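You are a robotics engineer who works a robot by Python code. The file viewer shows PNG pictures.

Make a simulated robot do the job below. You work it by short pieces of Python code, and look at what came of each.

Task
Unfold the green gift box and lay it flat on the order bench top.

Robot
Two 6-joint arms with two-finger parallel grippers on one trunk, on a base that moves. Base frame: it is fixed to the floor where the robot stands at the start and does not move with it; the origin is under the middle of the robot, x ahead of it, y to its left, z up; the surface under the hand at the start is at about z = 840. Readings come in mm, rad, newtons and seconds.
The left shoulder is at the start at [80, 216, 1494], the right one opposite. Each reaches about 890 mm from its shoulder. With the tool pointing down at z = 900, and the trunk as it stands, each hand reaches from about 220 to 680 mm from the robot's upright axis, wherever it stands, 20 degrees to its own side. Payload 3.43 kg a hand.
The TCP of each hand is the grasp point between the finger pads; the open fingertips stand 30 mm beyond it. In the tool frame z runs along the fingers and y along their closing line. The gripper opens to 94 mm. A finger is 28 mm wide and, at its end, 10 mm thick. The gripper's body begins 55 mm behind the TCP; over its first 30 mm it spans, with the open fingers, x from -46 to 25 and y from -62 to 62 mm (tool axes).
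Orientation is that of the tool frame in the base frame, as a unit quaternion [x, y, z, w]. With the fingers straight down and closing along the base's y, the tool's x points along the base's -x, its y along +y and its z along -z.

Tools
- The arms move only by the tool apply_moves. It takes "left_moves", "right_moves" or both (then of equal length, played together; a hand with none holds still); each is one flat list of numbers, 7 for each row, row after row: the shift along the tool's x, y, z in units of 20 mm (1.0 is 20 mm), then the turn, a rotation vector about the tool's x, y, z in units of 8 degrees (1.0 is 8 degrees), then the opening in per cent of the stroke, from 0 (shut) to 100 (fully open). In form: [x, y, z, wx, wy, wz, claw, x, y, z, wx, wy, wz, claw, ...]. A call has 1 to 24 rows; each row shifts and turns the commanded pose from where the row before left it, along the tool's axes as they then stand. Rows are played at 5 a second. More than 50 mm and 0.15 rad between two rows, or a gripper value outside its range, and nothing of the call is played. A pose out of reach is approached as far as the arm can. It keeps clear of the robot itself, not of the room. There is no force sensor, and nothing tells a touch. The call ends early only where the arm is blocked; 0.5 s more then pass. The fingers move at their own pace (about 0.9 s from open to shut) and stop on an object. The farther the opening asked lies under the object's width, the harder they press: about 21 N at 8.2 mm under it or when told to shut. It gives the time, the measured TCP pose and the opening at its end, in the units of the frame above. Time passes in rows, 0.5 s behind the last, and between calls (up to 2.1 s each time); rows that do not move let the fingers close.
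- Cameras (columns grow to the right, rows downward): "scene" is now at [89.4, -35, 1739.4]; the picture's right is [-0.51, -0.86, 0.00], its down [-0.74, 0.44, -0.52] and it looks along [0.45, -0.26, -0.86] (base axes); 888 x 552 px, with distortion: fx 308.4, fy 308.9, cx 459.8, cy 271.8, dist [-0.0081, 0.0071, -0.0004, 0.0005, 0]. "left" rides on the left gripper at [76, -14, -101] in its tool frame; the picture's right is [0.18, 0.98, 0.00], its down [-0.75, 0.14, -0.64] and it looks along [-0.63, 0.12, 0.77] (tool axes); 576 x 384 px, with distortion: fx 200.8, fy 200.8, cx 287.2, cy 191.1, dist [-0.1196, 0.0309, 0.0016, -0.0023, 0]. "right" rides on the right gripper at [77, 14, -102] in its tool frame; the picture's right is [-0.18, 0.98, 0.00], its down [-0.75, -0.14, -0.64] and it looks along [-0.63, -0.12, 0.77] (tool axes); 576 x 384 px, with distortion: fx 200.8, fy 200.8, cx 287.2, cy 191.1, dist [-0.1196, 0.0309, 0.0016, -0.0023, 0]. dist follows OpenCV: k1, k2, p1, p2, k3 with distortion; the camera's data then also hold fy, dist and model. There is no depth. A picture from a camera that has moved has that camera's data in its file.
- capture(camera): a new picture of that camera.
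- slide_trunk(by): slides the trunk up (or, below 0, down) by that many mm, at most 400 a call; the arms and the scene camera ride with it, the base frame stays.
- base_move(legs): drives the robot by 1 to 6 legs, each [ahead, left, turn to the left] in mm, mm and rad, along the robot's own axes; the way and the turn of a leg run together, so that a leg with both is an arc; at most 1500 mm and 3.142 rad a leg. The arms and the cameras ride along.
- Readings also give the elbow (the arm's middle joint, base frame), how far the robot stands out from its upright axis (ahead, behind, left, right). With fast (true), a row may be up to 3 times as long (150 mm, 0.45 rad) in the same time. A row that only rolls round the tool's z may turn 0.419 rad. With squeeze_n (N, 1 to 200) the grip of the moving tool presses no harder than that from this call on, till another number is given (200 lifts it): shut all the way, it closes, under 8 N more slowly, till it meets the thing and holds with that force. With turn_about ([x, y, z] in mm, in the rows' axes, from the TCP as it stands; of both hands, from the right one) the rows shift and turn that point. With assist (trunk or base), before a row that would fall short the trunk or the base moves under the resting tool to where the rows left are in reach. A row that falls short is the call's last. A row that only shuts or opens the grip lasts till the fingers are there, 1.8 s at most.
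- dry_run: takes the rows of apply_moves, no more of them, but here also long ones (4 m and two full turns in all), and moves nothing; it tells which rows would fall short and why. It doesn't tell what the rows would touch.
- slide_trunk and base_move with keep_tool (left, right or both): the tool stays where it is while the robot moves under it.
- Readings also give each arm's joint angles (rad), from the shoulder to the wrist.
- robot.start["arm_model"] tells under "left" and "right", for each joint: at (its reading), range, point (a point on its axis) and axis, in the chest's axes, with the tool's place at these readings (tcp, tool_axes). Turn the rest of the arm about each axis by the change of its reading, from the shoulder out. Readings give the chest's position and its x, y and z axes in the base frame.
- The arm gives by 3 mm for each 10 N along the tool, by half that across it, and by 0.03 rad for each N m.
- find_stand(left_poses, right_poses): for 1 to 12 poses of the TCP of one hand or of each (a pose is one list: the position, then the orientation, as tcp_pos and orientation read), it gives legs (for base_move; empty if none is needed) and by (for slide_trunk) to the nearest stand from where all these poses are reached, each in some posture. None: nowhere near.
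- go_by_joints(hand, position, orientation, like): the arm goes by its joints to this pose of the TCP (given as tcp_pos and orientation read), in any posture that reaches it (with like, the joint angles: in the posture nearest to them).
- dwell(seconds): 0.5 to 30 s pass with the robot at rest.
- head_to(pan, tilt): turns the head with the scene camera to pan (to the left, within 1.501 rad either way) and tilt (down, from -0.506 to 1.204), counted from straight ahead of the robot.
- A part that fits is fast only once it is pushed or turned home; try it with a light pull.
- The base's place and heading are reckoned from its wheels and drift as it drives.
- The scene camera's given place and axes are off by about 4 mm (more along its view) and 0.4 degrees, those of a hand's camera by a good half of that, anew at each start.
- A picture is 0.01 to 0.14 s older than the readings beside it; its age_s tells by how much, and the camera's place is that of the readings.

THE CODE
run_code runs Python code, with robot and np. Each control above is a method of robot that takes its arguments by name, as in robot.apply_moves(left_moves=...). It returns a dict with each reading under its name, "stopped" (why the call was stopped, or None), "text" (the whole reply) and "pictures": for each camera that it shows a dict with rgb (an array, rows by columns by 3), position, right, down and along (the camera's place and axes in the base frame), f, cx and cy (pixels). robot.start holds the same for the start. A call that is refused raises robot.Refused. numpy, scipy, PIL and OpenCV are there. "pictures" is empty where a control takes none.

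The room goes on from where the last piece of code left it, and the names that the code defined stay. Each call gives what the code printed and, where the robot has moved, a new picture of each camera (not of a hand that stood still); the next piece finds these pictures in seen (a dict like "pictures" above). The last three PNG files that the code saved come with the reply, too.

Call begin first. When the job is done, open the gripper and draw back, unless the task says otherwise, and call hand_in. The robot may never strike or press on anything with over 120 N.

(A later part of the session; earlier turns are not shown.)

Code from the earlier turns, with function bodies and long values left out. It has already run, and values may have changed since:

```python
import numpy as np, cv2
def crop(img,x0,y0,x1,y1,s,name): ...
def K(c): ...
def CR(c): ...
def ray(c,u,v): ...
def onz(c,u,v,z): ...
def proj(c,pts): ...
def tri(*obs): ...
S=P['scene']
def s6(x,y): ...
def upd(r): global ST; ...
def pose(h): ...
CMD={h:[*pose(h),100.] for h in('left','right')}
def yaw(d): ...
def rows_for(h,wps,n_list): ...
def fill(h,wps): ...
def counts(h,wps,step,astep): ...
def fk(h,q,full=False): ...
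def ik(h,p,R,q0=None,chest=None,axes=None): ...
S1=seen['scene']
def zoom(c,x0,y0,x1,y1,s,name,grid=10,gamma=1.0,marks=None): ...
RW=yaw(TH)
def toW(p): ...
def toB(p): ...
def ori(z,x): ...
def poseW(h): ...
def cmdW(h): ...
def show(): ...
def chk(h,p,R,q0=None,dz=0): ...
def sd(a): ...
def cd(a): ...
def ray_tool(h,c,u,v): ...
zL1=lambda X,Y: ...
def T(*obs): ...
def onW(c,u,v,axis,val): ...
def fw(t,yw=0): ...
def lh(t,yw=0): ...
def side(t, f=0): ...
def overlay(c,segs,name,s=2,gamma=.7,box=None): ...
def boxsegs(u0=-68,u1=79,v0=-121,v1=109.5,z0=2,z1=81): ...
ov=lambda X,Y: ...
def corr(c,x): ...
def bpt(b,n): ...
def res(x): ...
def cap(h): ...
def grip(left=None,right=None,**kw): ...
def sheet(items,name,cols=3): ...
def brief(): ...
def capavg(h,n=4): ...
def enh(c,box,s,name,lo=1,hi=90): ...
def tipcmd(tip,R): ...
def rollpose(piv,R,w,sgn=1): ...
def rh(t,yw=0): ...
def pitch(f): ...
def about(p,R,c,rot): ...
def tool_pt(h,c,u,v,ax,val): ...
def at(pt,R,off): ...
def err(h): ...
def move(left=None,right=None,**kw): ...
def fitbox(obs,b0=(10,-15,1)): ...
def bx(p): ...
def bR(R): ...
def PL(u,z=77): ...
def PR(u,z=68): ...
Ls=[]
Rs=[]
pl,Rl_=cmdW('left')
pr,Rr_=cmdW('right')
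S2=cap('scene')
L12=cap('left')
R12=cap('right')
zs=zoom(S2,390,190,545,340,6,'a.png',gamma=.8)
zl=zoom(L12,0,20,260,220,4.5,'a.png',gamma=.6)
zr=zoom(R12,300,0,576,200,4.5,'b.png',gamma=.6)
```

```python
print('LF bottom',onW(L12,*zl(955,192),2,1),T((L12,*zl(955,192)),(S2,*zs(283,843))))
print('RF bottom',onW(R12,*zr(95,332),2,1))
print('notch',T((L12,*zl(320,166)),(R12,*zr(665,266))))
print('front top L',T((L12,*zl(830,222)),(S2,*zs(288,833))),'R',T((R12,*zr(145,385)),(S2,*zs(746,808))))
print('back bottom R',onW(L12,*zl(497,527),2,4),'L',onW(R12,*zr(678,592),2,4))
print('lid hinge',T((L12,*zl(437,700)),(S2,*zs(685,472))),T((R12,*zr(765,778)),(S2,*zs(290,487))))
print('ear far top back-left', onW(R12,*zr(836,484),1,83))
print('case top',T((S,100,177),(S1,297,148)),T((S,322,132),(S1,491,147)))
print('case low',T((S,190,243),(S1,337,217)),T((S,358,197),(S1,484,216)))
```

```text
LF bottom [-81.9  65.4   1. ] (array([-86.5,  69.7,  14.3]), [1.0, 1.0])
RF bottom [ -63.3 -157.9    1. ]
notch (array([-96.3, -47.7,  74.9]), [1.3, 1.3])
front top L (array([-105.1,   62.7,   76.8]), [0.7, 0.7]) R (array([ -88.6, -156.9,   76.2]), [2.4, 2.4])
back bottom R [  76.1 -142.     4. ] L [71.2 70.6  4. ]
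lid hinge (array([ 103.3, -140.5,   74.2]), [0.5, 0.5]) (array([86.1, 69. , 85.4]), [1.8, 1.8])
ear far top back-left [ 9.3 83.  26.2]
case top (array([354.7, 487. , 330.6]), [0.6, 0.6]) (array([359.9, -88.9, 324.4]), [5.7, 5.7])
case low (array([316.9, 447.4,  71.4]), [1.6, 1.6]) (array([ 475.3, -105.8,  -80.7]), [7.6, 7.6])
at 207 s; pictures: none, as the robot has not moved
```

```python
BX=np.array([2.1,-40,4.8])
def frontgrip(a,v,r=75,R=lh(12)):
    return bx([-73.5-r*sd(a),v,2.5+r*cd(a)]),bR(pitch(a)*R)
move(left=[([-125,60,170],frontgrip(18,35)[1],35),(*frontgrip(18,45,130),35)],quiet=True)
move(left=[(*frontgrip(18,35,78),35)],step=12,quiet=True);brief()
grip(left=0,quiet=True);brief()
BX=np.array([-10,-8,0.])
move(left=[frontgrip(18,35,78)],step=6,astep=1.5,quiet=True);brief()
move(right=[([-10,-130,190],fw(5),0),([10,-95,175],rh(0),0)],quiet=True);brief()
R13=cap('right');S3=cap('scene');L13=cap('left')
zs=zoom(S3,380,190,535,350,6,'a.png',gamma=.8)
```

```text
l [-97.3 -12.7  74.8] e[ 0.8  0.6 -1.9] a[0.2 0.1 0.2] w32.3 | r [ -88.7 -209.7  187.1] e[ 0.4 -0.  -0.1] a[ 0.1 -0.1  0.1] w93.8 | 
l [-97.6 -12.2  75.2] e[ 0.5  1.1 -1.5] a[ 0.4  0.1 -0.1] w6.9 | r [ -88.9 -209.5  187.2] e[0.2 0.1 0. ] a[ 0.1 -0.1  0.1] w93.8 | 
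l [-107.6   27.6   74.3] e[ 0.   0.6 -2.4] a[ 0.4  0.  -0.2] w6.9 | r [ -88.9 -209.5  187.2] e[0.2 0.1 0. ] a[ 0.1 -0.1  0.1] w93.8 | 
l [-107.8   27.6   74.2] e[-0.2  0.6 -2.5] a[ 0.4  0.1 -0.1] w6.9 | r [  8.6 -93.8 172.3] e[-1.4  1.2 -2.7] a[0.2 0.1 0.2] w0.2 |
at 219 s; pictures: scene, right, left, a.png
```

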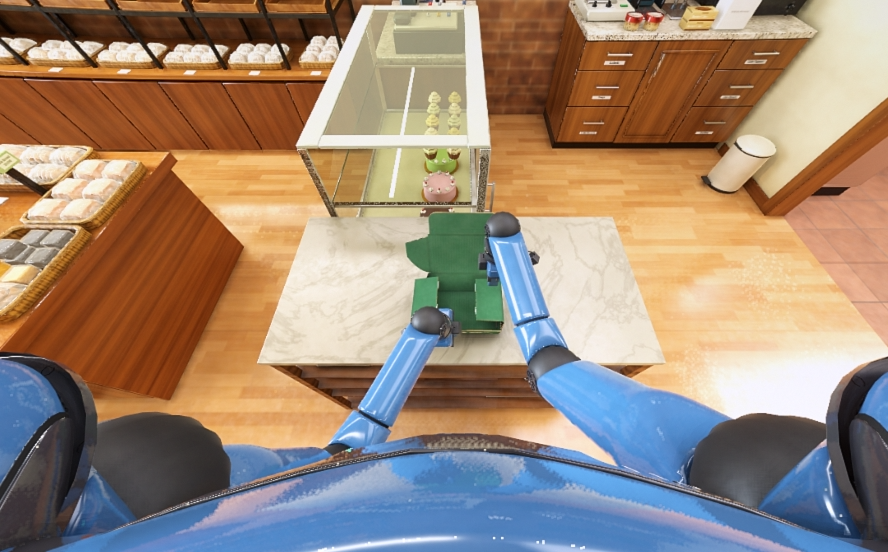

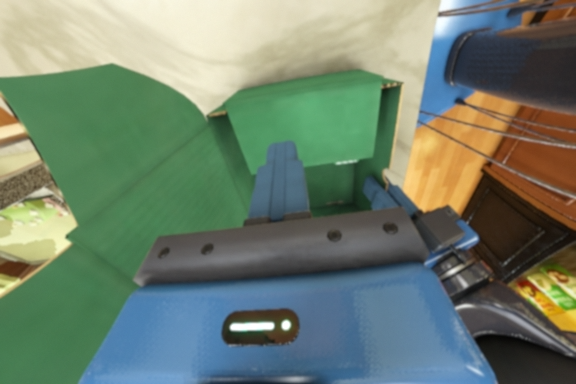

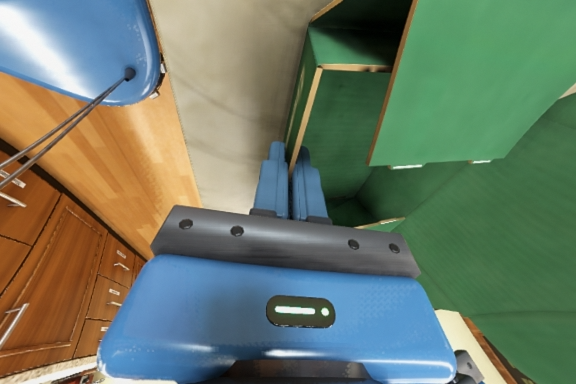

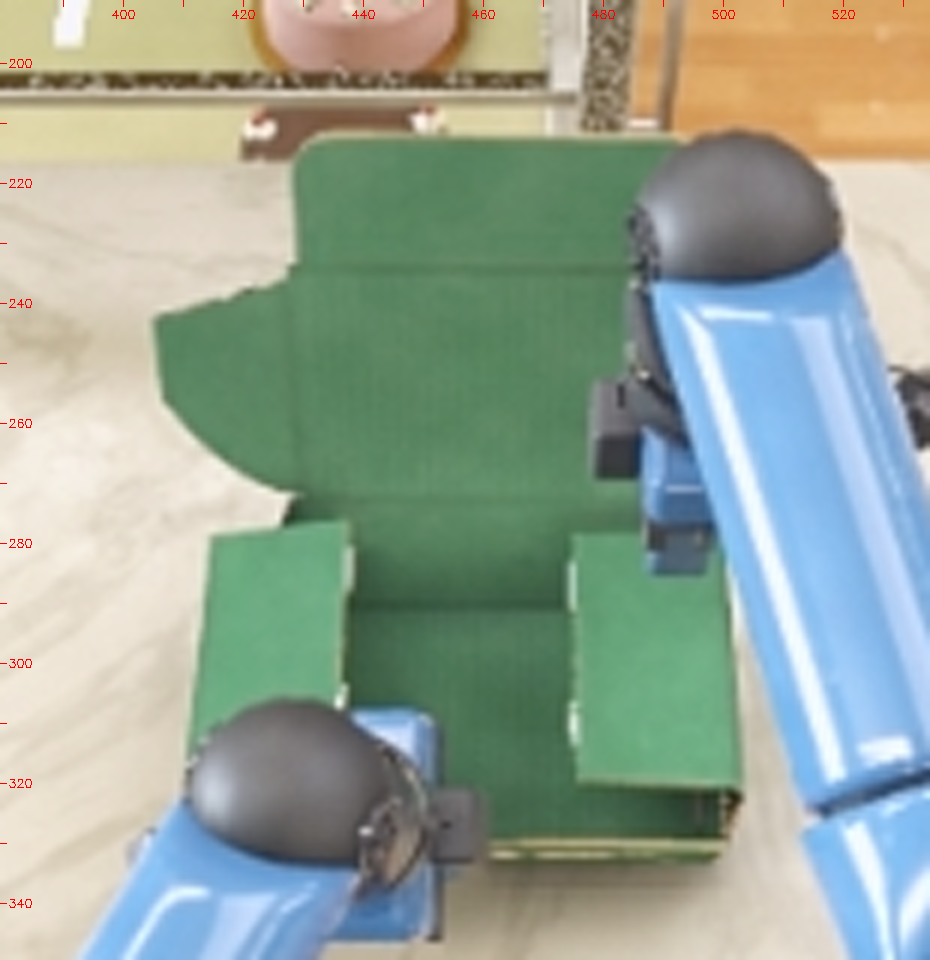

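```python
def sidept(sg,s,h,t,u=6):
    R=bR(rh(t) if sg<0 else lh(t))
    return (at(bx([u,sg*(112.5+s),h]),R,[12,0,31]),R,0)
path1=[(-86,125),(-86,63),(-66,65),(-35,83),(4,90),(49,80),(80,60)]
q=None
for s_,h_ in path1+[(135,8)]:
    p,R,_=sidept(-1,s_,h_,-10);q=chk('right',p,R,q)
move(right=[sidept(-1,-86,135,-8),sidept(-1,-86,63,-8)],step=15,quiet=True);brief()
move(right=[sidept(-1,s_,h_,-8) for s_,h_ in path1[2:]],step=8,quiet=True);brief()
```

```text
right [ -4.  -17.3 153.4] q [-0.46, 0.48, 0.0, 1.22, -0.16, -1.78, -1.13] e 0.0
right [ -4.  -17.3  91.4] q [-0.46, 0.5, 0.0, 0.99, -0.16, -1.57, -1.1] e 0.0
right [ -4.  -37.3  93.4] q [-0.43, 0.47, 0.0, 1.05, -0.16, -1.59, -1.14] e 0.0
right [ -4.  -68.3 111.4] q [-0.37, 0.42, 0.0, 1.19, -0.16, -1.67, -1.21] e 0.0
right [  -4.  -107.3  118.4] q [-0.3, 0.37, 0.0, 1.28, -0.17, -1.7, -1.29] e 0.0
right [  -4.  -152.3  108.4] q [-0.21, 0.34, 0.0, 1.3, -0.17, -1.67, -1.37] e 0.0
right [  -4.  -183.3   88.4] q [-0.14, 0.33, 0.0, 1.26, -0.17, -1.61, -1.43] e 0.0
right [  -4.  -238.3   36.4] q [-0.02, 0.34, 0.0, 1.06, -0.18, -1.41, -1.51] e 0.0
l [-107.8   27.6   74.2] e[-0.2  0.6 -2.5] a[ 0.4  0.1 -0.1] w6.9 | r [ -6.  -16.5  92.1] e[-2.   1.8  0.1] a[0.4 0.1 0.2] w0.2 | 
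l [-107.8   27.4   74. ] e[-0.1  0.4 -2.7] a[ 0.5  0.1 -0.2] w6.9 | r [  -4.1 -182.9   86. ] e[-0.1  1.4 -3. ] a[0.4 0.1 0. ] w0.2 |
at 227 s; pictures: scene, right
```

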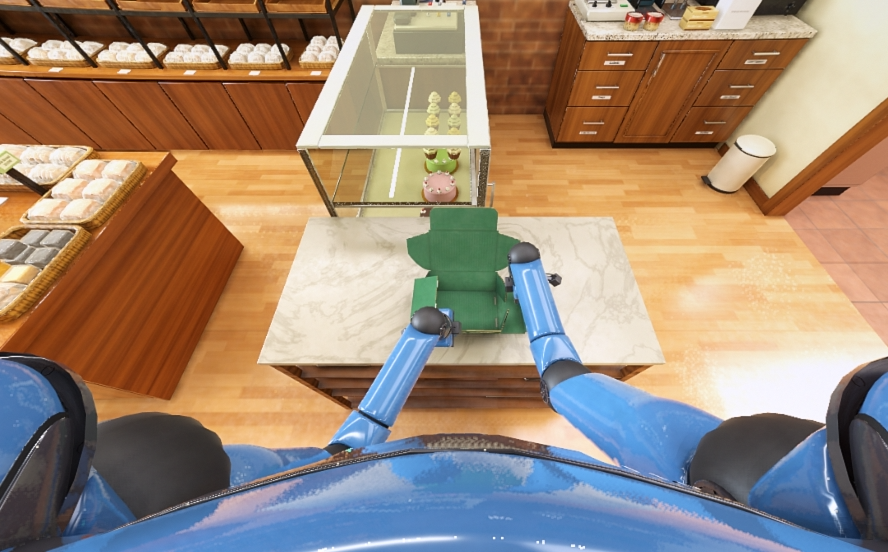

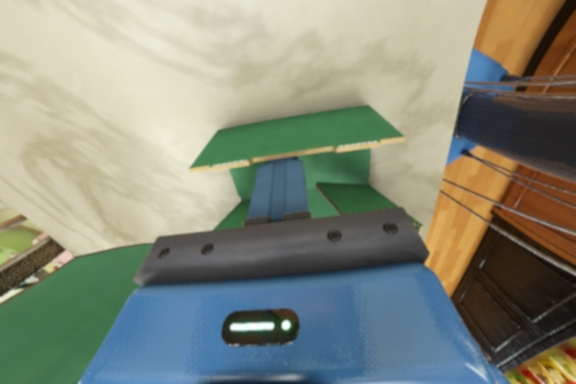

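```python
arc=[(83+54*sd(a),4+54*cd(a)) for a in(15,30,45,60,75)]
move(right=[sidept(-1,s_,h_,-8+i*1.6) for i,(s_,h_) in enumerate(arc)]+[sidept(-1,137,8,0)],step=8,quiet=True);brief()
move(right=[sidept(-1,137,3,0)],step=3,quiet=True);brief()
Ra_=cap('right')
move(right=[sidept(-1,137,60,0),sidept(-1,150,110,0)],step=15,quiet=True);brief()
R14=cap('right');S4=cap('scene')
zs=zoom(S4,380,190,590,350,5,'a.png',gamma=.8)
zoom(Ra_,100,0,500,230,2.5,'b.png',gamma=.7)
```

```text
l [-107.7   27.6   73.9] e[-0.1  0.6 -2.8] a[ 0.4  0.  -0.2] w6.9 | r [  -5.2 -245.5   37. ] e[-1.2  0.  -2. ] a[0.3 0.  0.2] w0.2 | 
l [-108.9   27.8   75. ] e[-1.3  0.8 -1.7] a[ 0.4  0.  -0.2] w6.9 | r [  -4.9 -244.3   35.9] e[-0.9  1.2  1.9] a[ 0.  -0.2  0.1] w0.2 | 
l [-107.4   28.1   74.6] e[ 0.2  1.1 -2.1] a[ 0.5  0.  -0.2] w6.9 | r [  -4.5 -256.9  137.2] e[-0.5  1.6 -3.8] a[ 0.2 -0.1  0.2] w0.2 |
at 233 s; pictures: scene, right, a.png, b.png
```

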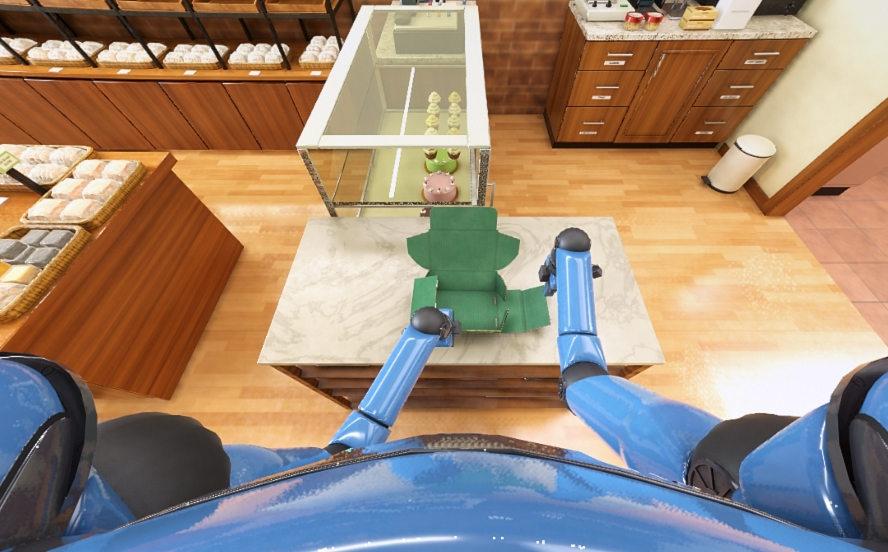

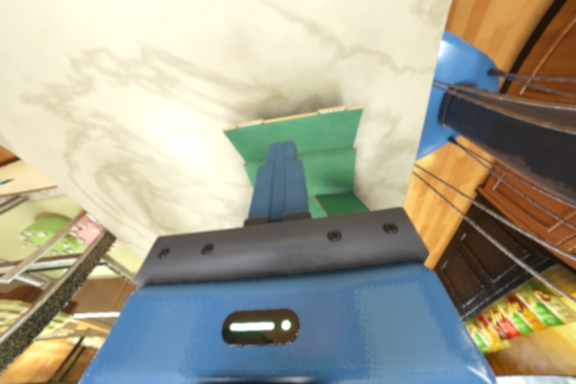

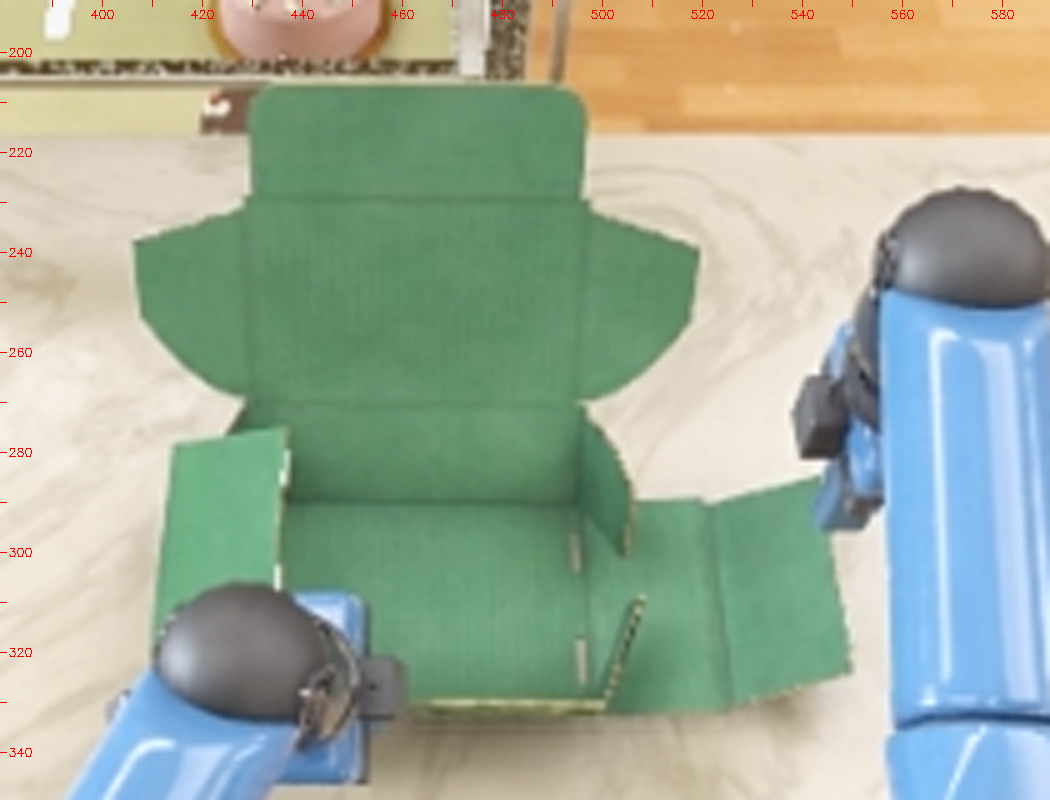

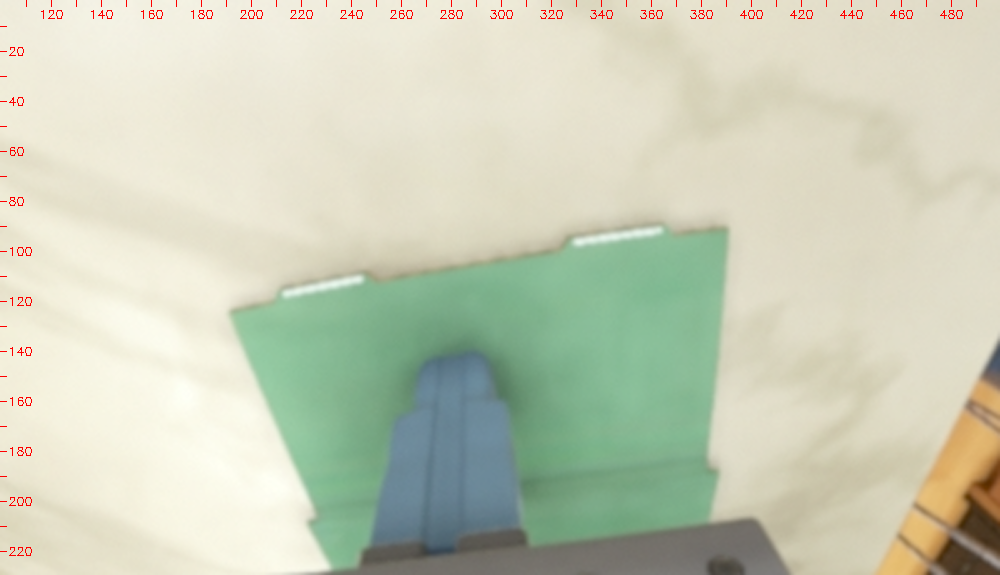

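```python
zr=zoom(R14,200,90,390,225,6,'a.png',gamma=.7)
print('free front',T((R14,363,108),(S4,*zs(852,672))),onW(R14,363,108,0,-81),onW(R14,224,130,0,61))
print('B front',T((R14,357,148),(S4,*zs(725,710))),onW(R14,357,148,0,-85),onW(R14,245,165,0,65))
print('pressed', onW(Ra_,390,91,2,4),onW(Ra_,192,124,2,4),onW(Ra_,387,187,2,4),onW(Ra_,223,208,2,4))
```

```text
free front (array([ -79.5, -266. ,   54.4]), [1.0, 1.0]) [ -81.  -262.8   47.6] [  61.  -260.4   36.5]
B front (array([ -86.9, -198.8,   11.1]), [0.0, 0.0]) [ -85.  -202.5   17.5] [  65.  -192.7    1. ]
pressed [ -78.5 -280.5    4. ] [  53.8 -281.4    4. ] [ -86.2 -200.1    4. ] [  62.5 -200.6    4. ]
at 233 s; pictures: a.png
```

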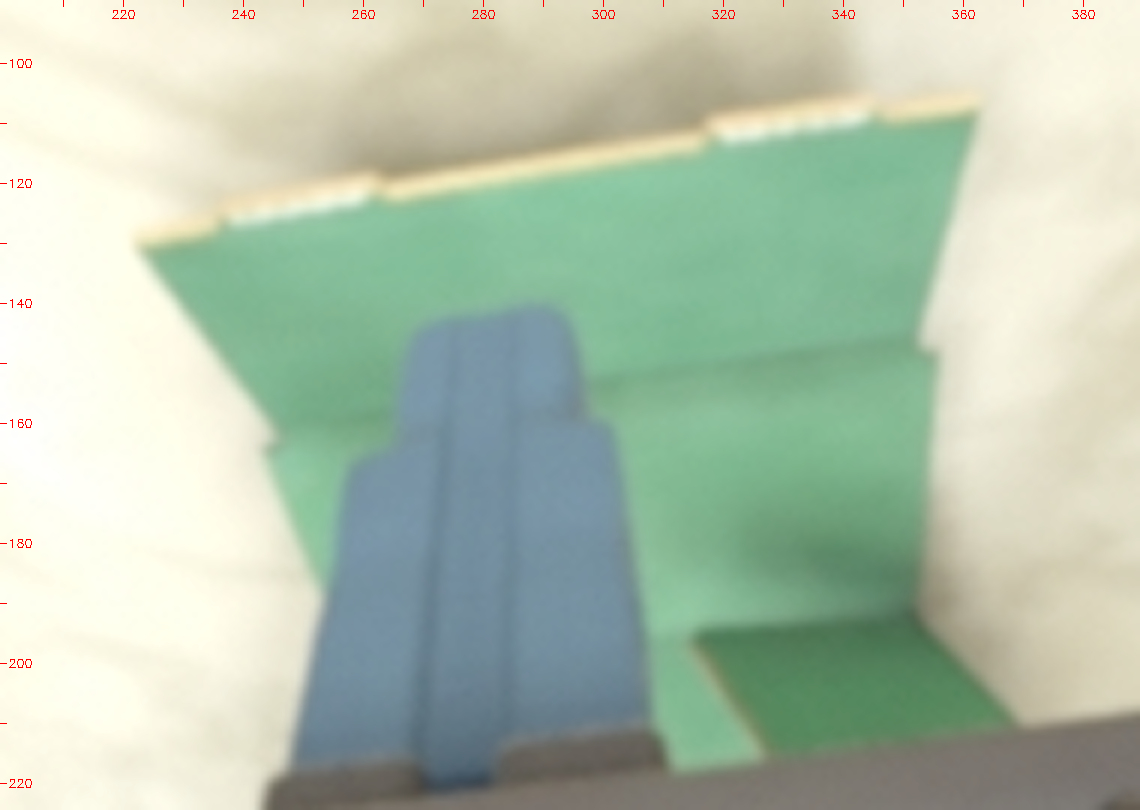

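```python
move(right=[sidept(-1,137,60,0),sidept(-1,130,10,0),sidept(-1,130,0,0)],step=15,quiet=True);brief()
upd(robot.dwell(seconds=20))
move(right=[sidept(-1,137,60,0),sidept(-1,150,110,0)],step=15,quiet=True);brief()
R15=cap('right')
move(right=[sidept(-1,110,60,0),sidept(-1,96,10,0),sidept(-1,96,-5,0)],step=15,quiet=True);brief()
upd(robot.dwell(seconds=3));R16a=cap('right')
move(right=[sidept(-1,100,60,0),sidept(-1,150,110,0)],step=15,quiet=True);brief()
R16=cap('right')
sheet([(c,(200,70,410,225),2.5,.7) for c in (R14,R15,R16a,R16)],'a.png',cols=2)
```

```text
l [-109.8   28.5   75.7] e[-2.2  1.5 -1. ] a[ 0.4 -0.1 -0.1] w6.9 | r [  -3.9 -237.1   34.6] e[0.1 1.4 3.6] a[ 0.1 -0.4  0.2] w0.2 | 
l [-108.2   28.2   76.4] e[-0.6  1.2 -0.3] a[ 0.4  0.1 -0.1] w6.9 | r [  -2.9 -257.7  139.4] e[ 1.1  0.8 -1.6] a[ 0.3 -0.1  0.2] w0.2 | 
l [-110.2   27.8   76.5] e[-2.6  0.8 -0.2] a[ 0.8 -0.4 -0.2] w6.9 | r [  -4.9 -202.    35.4] e[-0.9  2.5  9.4] a[ 0.  -0.5  0.2] w0.2 | 
l [-107.7   27.6   76.3] e[-0.1  0.6 -0.4] a[ 0.5  0.1 -0. ] w7.1 | r [  -3.3 -257.3  139.4] e[ 0.7  1.2 -1.6] a[ 0.3 -0.1  0.2] w0.2 |
at 265 s; pictures: scene, a.png
```

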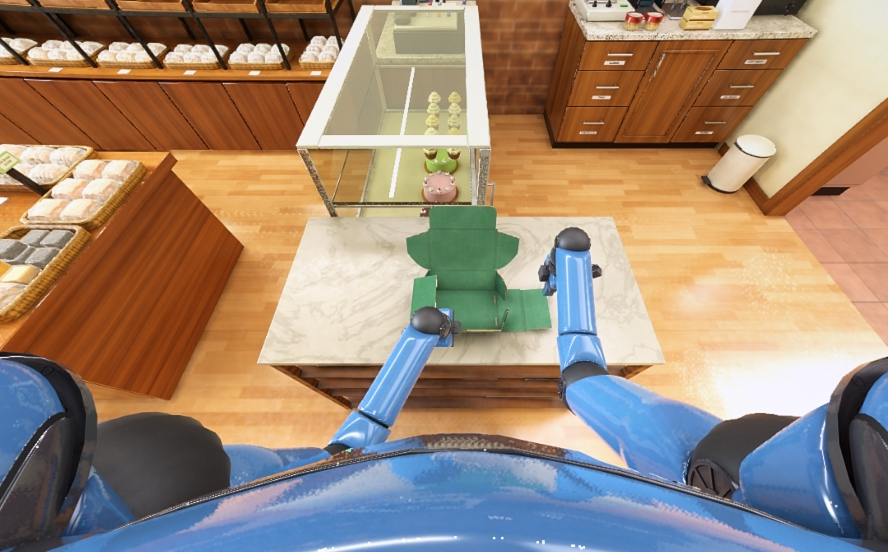

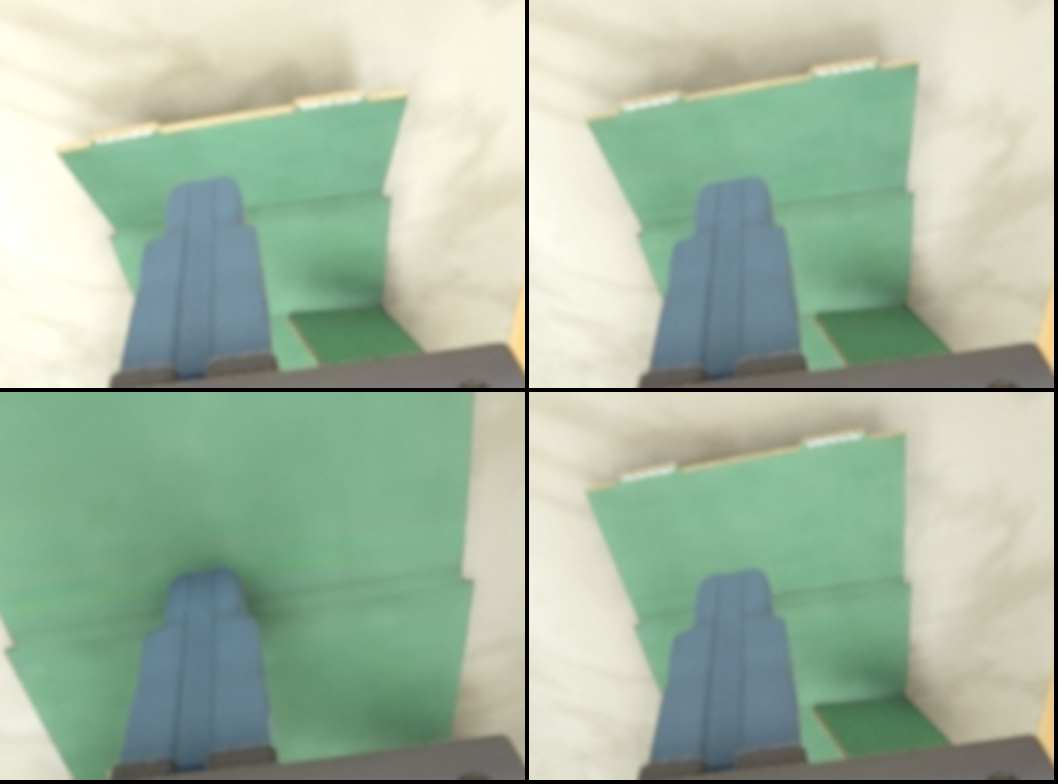

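```python
for n,c,uv in(('first',R14,(363,108)),('held',R15,(355.6,95.6)),('creased',R16,(350.4,86.4))):
    o,d=ray(c,*uv);o=toW(o);d=RW.inv().apply(d);ts=np.linspace(100,320,2000);P_=o+ts[:,None]*d
    e=np.abs(np.hypot(P_[:,1]+200,P_[:,2]-4)-80.5);m=P_[:,1]<-230;i=np.argmin(e+1e3*~m);print(n,P_[i],onW(c,*uv,0,-78.5))
```

```text
first [ -79.5 -264.5   52.2] [ -78.5 -265.7   55.5]
held [ -75.7 -272.8   38.4] [ -78.5 -269.7   28.3]
creased [ -92.9 -259.   -50.7] [ -78.5 -273.2    5.6]
at 265 s; pictures: none, as the robot has not moved
```

```python
Rpin=bR(rh(8))
def pinR(u,v,z,R=None): 
    R=R or Rpin;return (at(bx([u,v,z]),R,[0,0,31]),R,0)
grip(left=35,quiet=True)
move(left=[(*frontgrip(18,45,135),35)],step=15,quiet=True)
move(left=[([-60,110,190],lh(5),0)],right=[pinR(5,-150,125),pinR(5,-60,120)],quiet=True)
move(right=[pinR(5,-60,14)],step=20,quiet=True);move(right=[pinR(5,-60,-1)],step=4,quiet=True);brief()
move(left=[sidept(1,-40,135,0,u=3)],quiet=True)
L17=cap('left');S5=cap('scene')
zl=zoom(L17,100,20,480,230,3,'a.png',gamma=.7)
```

```text
l [-63.5 110.4 191.9] e[-3.5  0.4  1.9] a[ 0.4 -0.1  0. ] w0.0 | r [ -7.5 -70.6  35.7] e[-2.5  1.7  6. ] a[-0.2 -0.3  0.1] w0.2 |
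at 272 s; pictures: scene, right, left, a.png
```

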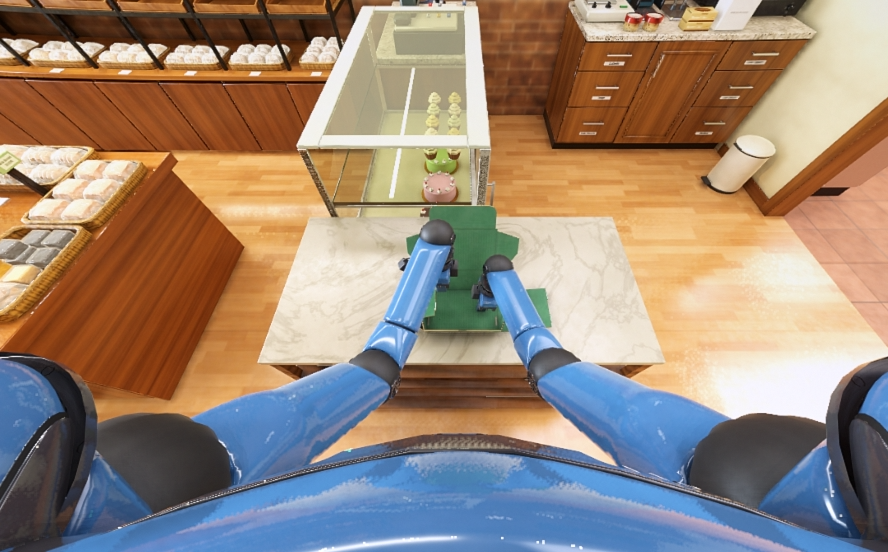

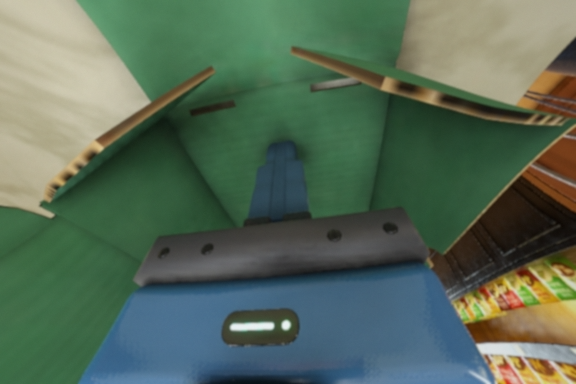

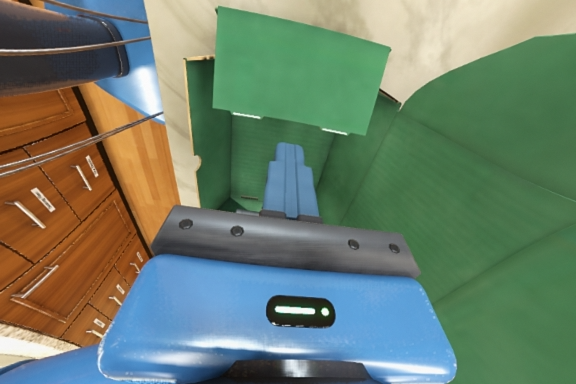

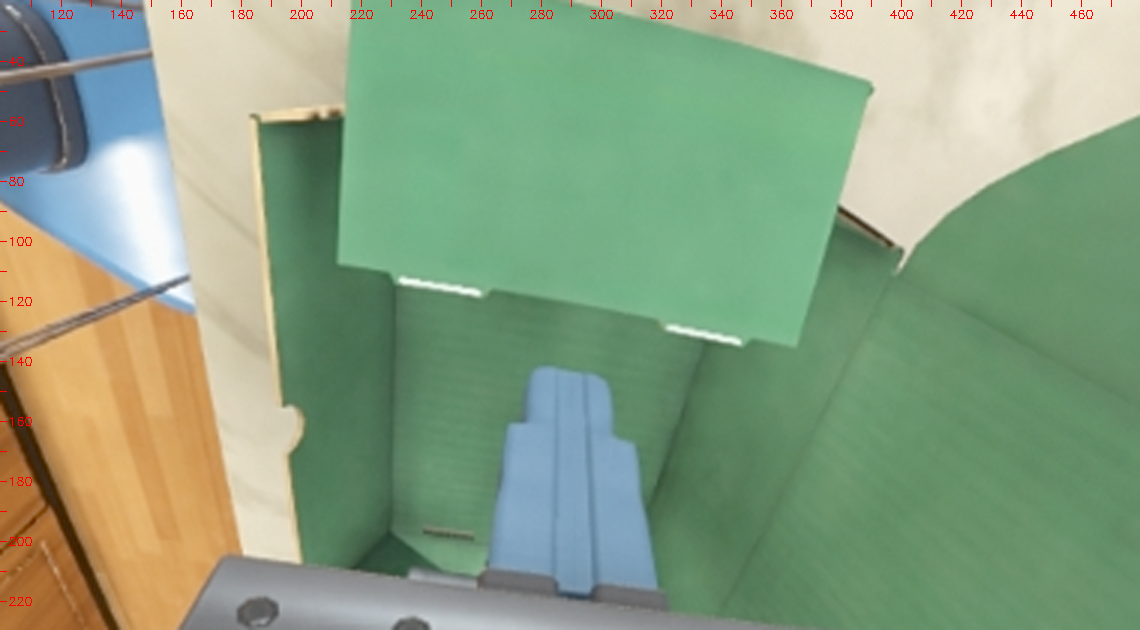

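```python
for z in(95,100,105):
    a=onW(L17,212.3,107,2,z);b=onW(L17,365,134,2,z);print(a,b,np.linalg.norm(a-b))
vfree=(a[1]+b[1])/2
s0=min(vfree-BX[1]-112.5-10,-52);print(s0)
move(left=[sidept(1,s0,130,0,u=3),sidept(1,s0,76,0,u=3)],step=15,quiet=True);brief()
move(left=[sidept(1,s_,h_,t_,u=3) for s_,h_,t_ in[(-35,80,-4),(0,87,-8),(40,80,-8),(72,62,-8)]],step=8,quiet=True);brief()
```

```text
[-76.6  71.4  95. ] [65.9 72.  95. ] 142.47858748512868
[-75.1  73.2 100. ] [ 63.4  73.7 100. ] 138.4867442595115
[-73.5  74.9 105. ] [ 61.   75.4 105. ] 134.49490103389437
-52
l [ -8.4  41.1 107.8] e[-1.4  0.6  0.8] a[ 0.4 -0.2  0.1] w0.0 | r [ -7.3 -70.6  35.7] e[-2.3  1.7  6. ] a[-0.2 -0.2  0.1] w0.2 | 
l [ -8.6 162.6  91. ] e[-1.6  2.3 -0. ] a[ 0.3 -0.1  0. ] w0.0 | r [ -7.2 -70.5  35.7] e[-2.2  1.8  6. ] a[-0.2 -0.2  0.1] w0.2 |
at 279 s; pictures: scene, left
```

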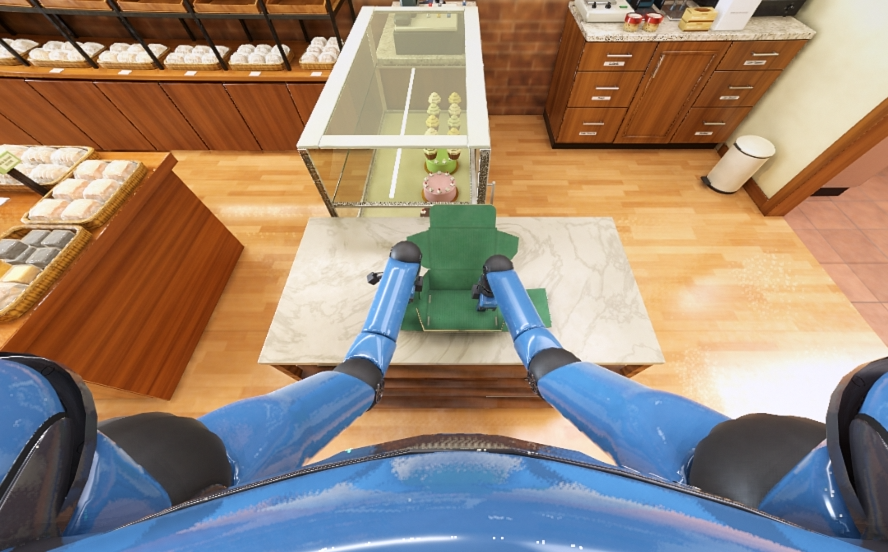

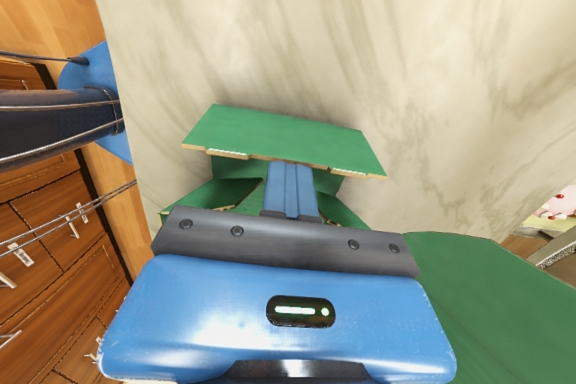

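```python
move(left=[sidept(1,83,58,-8,u=3)]+[sidept(1,s_,h_,-8+i*1.6,u=3) for i,(s_,h_) in enumerate(arc)]+[sidept(1,137,8,0,u=3),sidept(1,137,1,0,u=3)],step=8,quiet=True);brief()
upd(robot.dwell(seconds=4));La_=cap('left')
move(left=[sidept(1,130,40,0,u=0),sidept(1,100,45,0,u=0),sidept(1,97,10,0,u=0)],step=15,quiet=True)
move(left=[sidept(1,97,-5,0,u=0)],step=5,quiet=True);brief()
upd(robot.dwell(seconds=6));Lb_=cap('left')
move(left=[sidept(1,100,60,0),sidept(1,150,110,0)],step=15,quiet=True);brief()
L18=cap('left')
sheet([(c,(140,40,440,230),2,.7) for c in (La_,Lb_,L18)],'a.png',cols=2)
```

```text
l [ -6.5 231.   34.6] e[0.5 1.5 2.6] a[ 0.5 -0.4 -0. ] w0.0 | r [ -7.2 -70.5  35.7] e[-2.2  1.8  6. ] a[-0.2 -0.3  0.2] w0.2 | 
l [-10.1 191.4  34.8] e[-0.1  1.9  8.8] a[ 0.7 -0.4  0.1] w0.0 | r [ -7.3 -70.6  35.8] e[-2.3  1.7  6.1] a[-0.1 -0.7  0.1] w0.2 | 
l [ -4.5 243.1 141.7] e[-0.5  0.6  0.7] a[ 0.5 -0.3 -0. ] w0.0 | r [ -7.  -70.6  35.7] e[-2.   1.8  6. ] a[-0.3 -0.1  0.3] w0.2 |
at 297 s; pictures: scene, left, a.png
```

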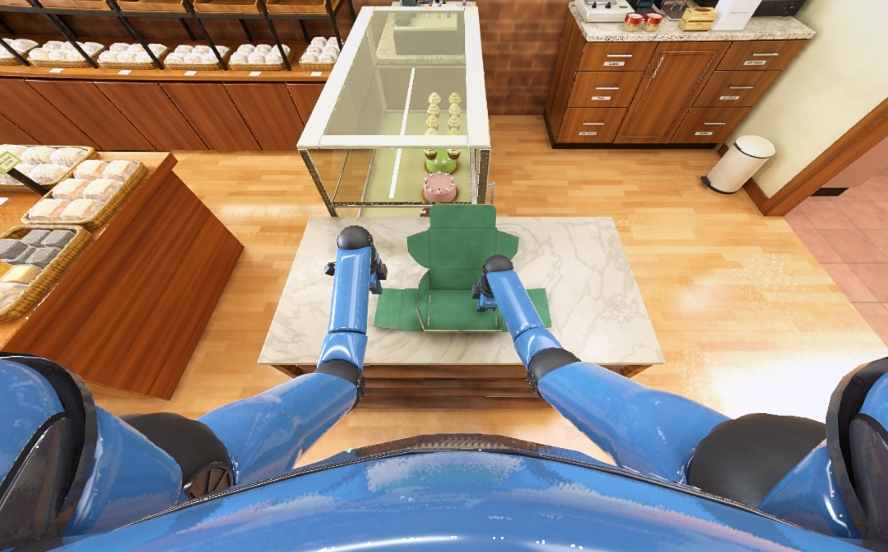

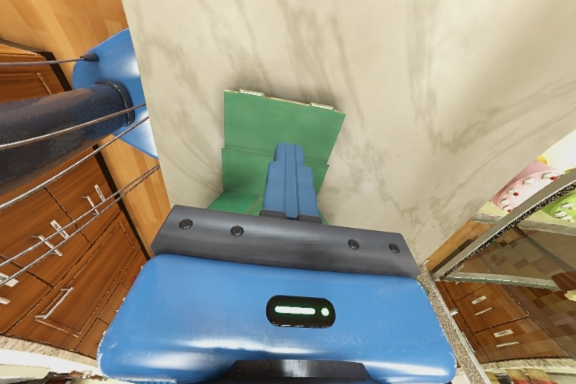

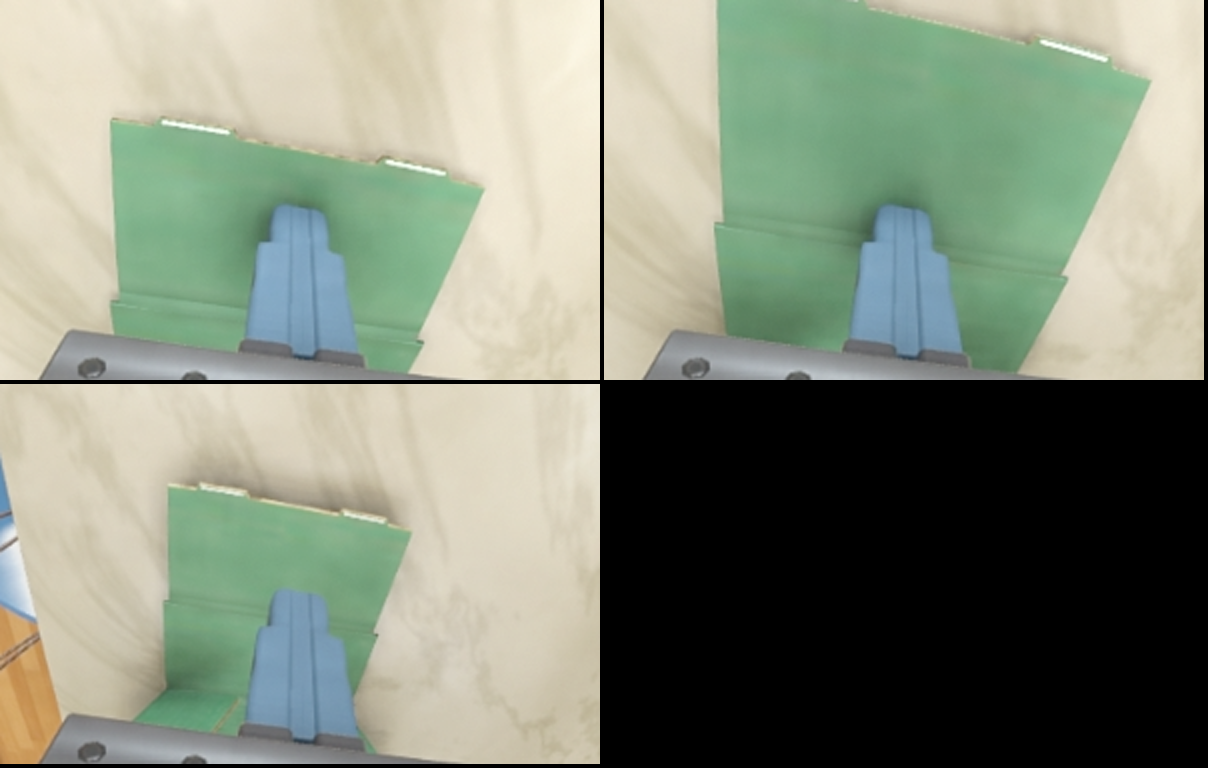

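```python
def frontpt(u,z,v=40,t=15):
    R=bR(fw(t));return (at(bx([u,v,z]),R,[12,0,31]),R,0)
def farc(a,r=55): return (-73.5-r*sd(a),4+r*cd(a))
move(left=[([-30,200,160],fw(10)),frontpt(-78,135,80),frontpt(-78,125)],quiet=True)
move(left=[frontpt(-78,58)],step=15,quiet=True);brief()
move(left=[frontpt(*farc(a),t=15-a/9) for a in(20,35,50,65,80)]+[frontpt(-128.5,6,t=3),frontpt(-128.5,0,t=3)],step=8,quiet=True);brief()
upd(robot.dwell(seconds=4))
Lc_=cap('left');S6=cap('scene');zs=zoom(S6,360,190,570,375,5,'a.png',gamma=.8)
```

```text
l [-83.7  32.3  89.7] e[ 0.7  0.3 -1.3] a[ 0.3 -0.2  0.2] w0.0 | r [ -7.  -70.6  35.7] e[-2.   1.8  6. ] a[-0.3 -0.1  0.3] w0.2 | 
l [-128.9   32.4   35.7] e[-0.8  0.4  4.1] a[ 0.1 -0.2  0.1] w0.0 | r [ -7.1 -70.5  35.7] e[-2.1  1.8  6. ] a[-0.3 -0.5  0.2] w0.2 |
at 310 s; pictures: scene, left, a.png
```

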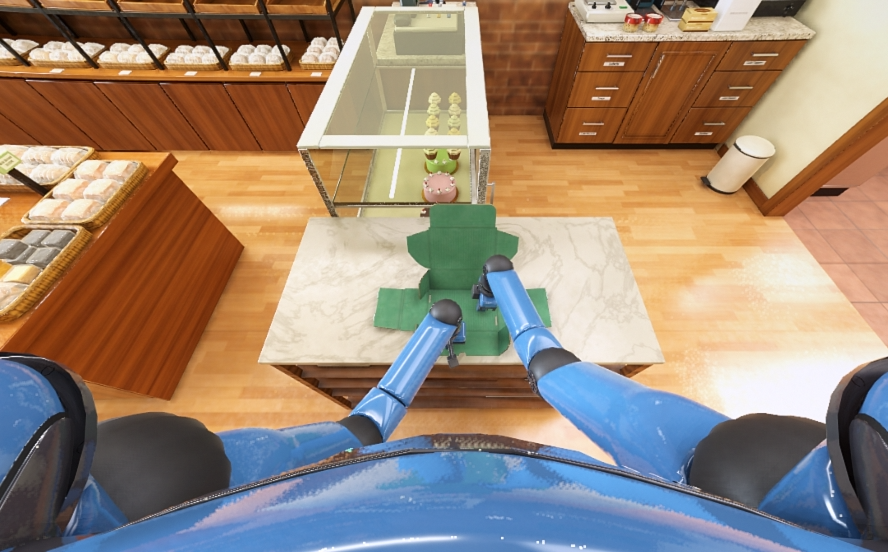

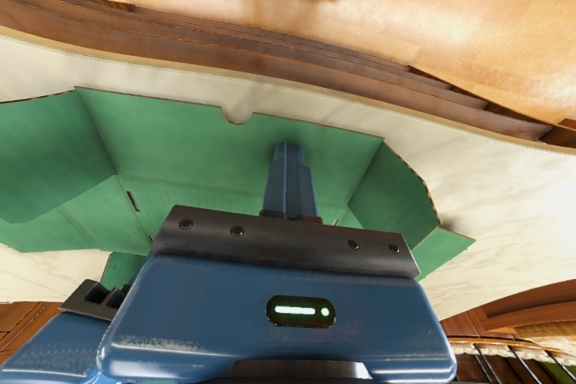

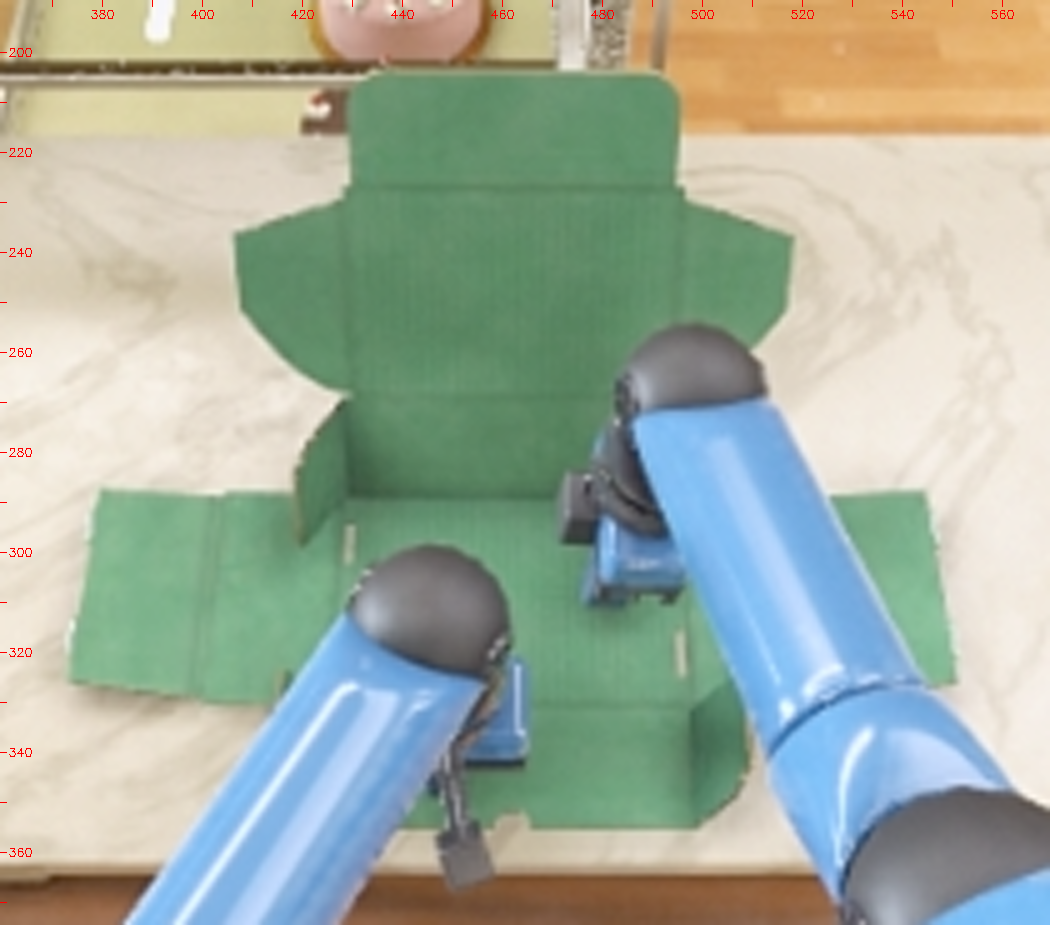

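```python
def eararc(sg,u,r=48,R=None):
    return [sidept(sg,-3.5+r*sd(a),4+r*cd(a),0,u=u) for a in(15,30,45,60,75)]+[sidept(sg,-3.5+r,6,0,u=u),sidept(sg,-3.5+r,0,0,u=u)]
move(right=[pinR(5,-60,40),pinR(-20,-70,100),sidept(-1,-14,100,0,u=-103)],step=20,quiet=True)
move(right=[sidept(-1,-14,52,0,u=-103)],step=15,quiet=True);brief()
move(right=eararc(-1,-103),step=8,quiet=True);brief()
upd(robot.dwell(seconds=4));Ra_=cap('right')
move(right=[sidept(-1,40,35,0,u=-106),sidept(-1,10,40,0,u=-110),sidept(-1,9,9,0,u=-110)],step=15,quiet=True)
move(right=[sidept(-1,9,-5,0,u=-110)],step=5,quiet=True);brief()
upd(robot.dwell(seconds=6));Rb_=cap('right')
move(right=[sidept(-1,20,60,0,u=-110),sidept(-1,70,100,0,u=-90)],step=15,quiet=True);brief()
sheet([(c,(140,40,440,230),2,.7) for c in (Ra_,Rb_)],'a.png',cols=2)
```

```text
l [-128.5   32.4   35.6] e[-0.4  0.4  4. ] a[0.3 0.4 0.1] w0.0 | r [-115.2  -92.2   81.7] e[-2.2  2.3 -1.3] a[ 0.2 -0.3  0.1] w0.2 | 
l [-128.7   32.3   35.7] e[-0.6  0.3  4.1] a[0.3 0.3 0.1] w0.0 | r [-113.6 -152.7   35. ] e[-0.6  0.3  4. ] a[ 0.  -0.3 -0. ] w0.2 | 
l [-128.7   32.3   35.7] e[-0.6  0.3  4.1] a[ 0.1 -0.1  0.2] w0.0 | r [-121.  -116.2   34.7] e[-1.   1.3  8.7] a[ 0.2 -0.3  0.1] w0.2 | 
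l [-128.4   32.4   35.6] e[-0.3  0.4  4. ] a[0.3 0.4 0.1] w0.0 | r [-100.8 -178.2  127.7] e[-0.8  0.3 -3.3] a[ 0.3 -0.2  0.1] w0.2 |
at 333 s; pictures: scene, right, a.png
```

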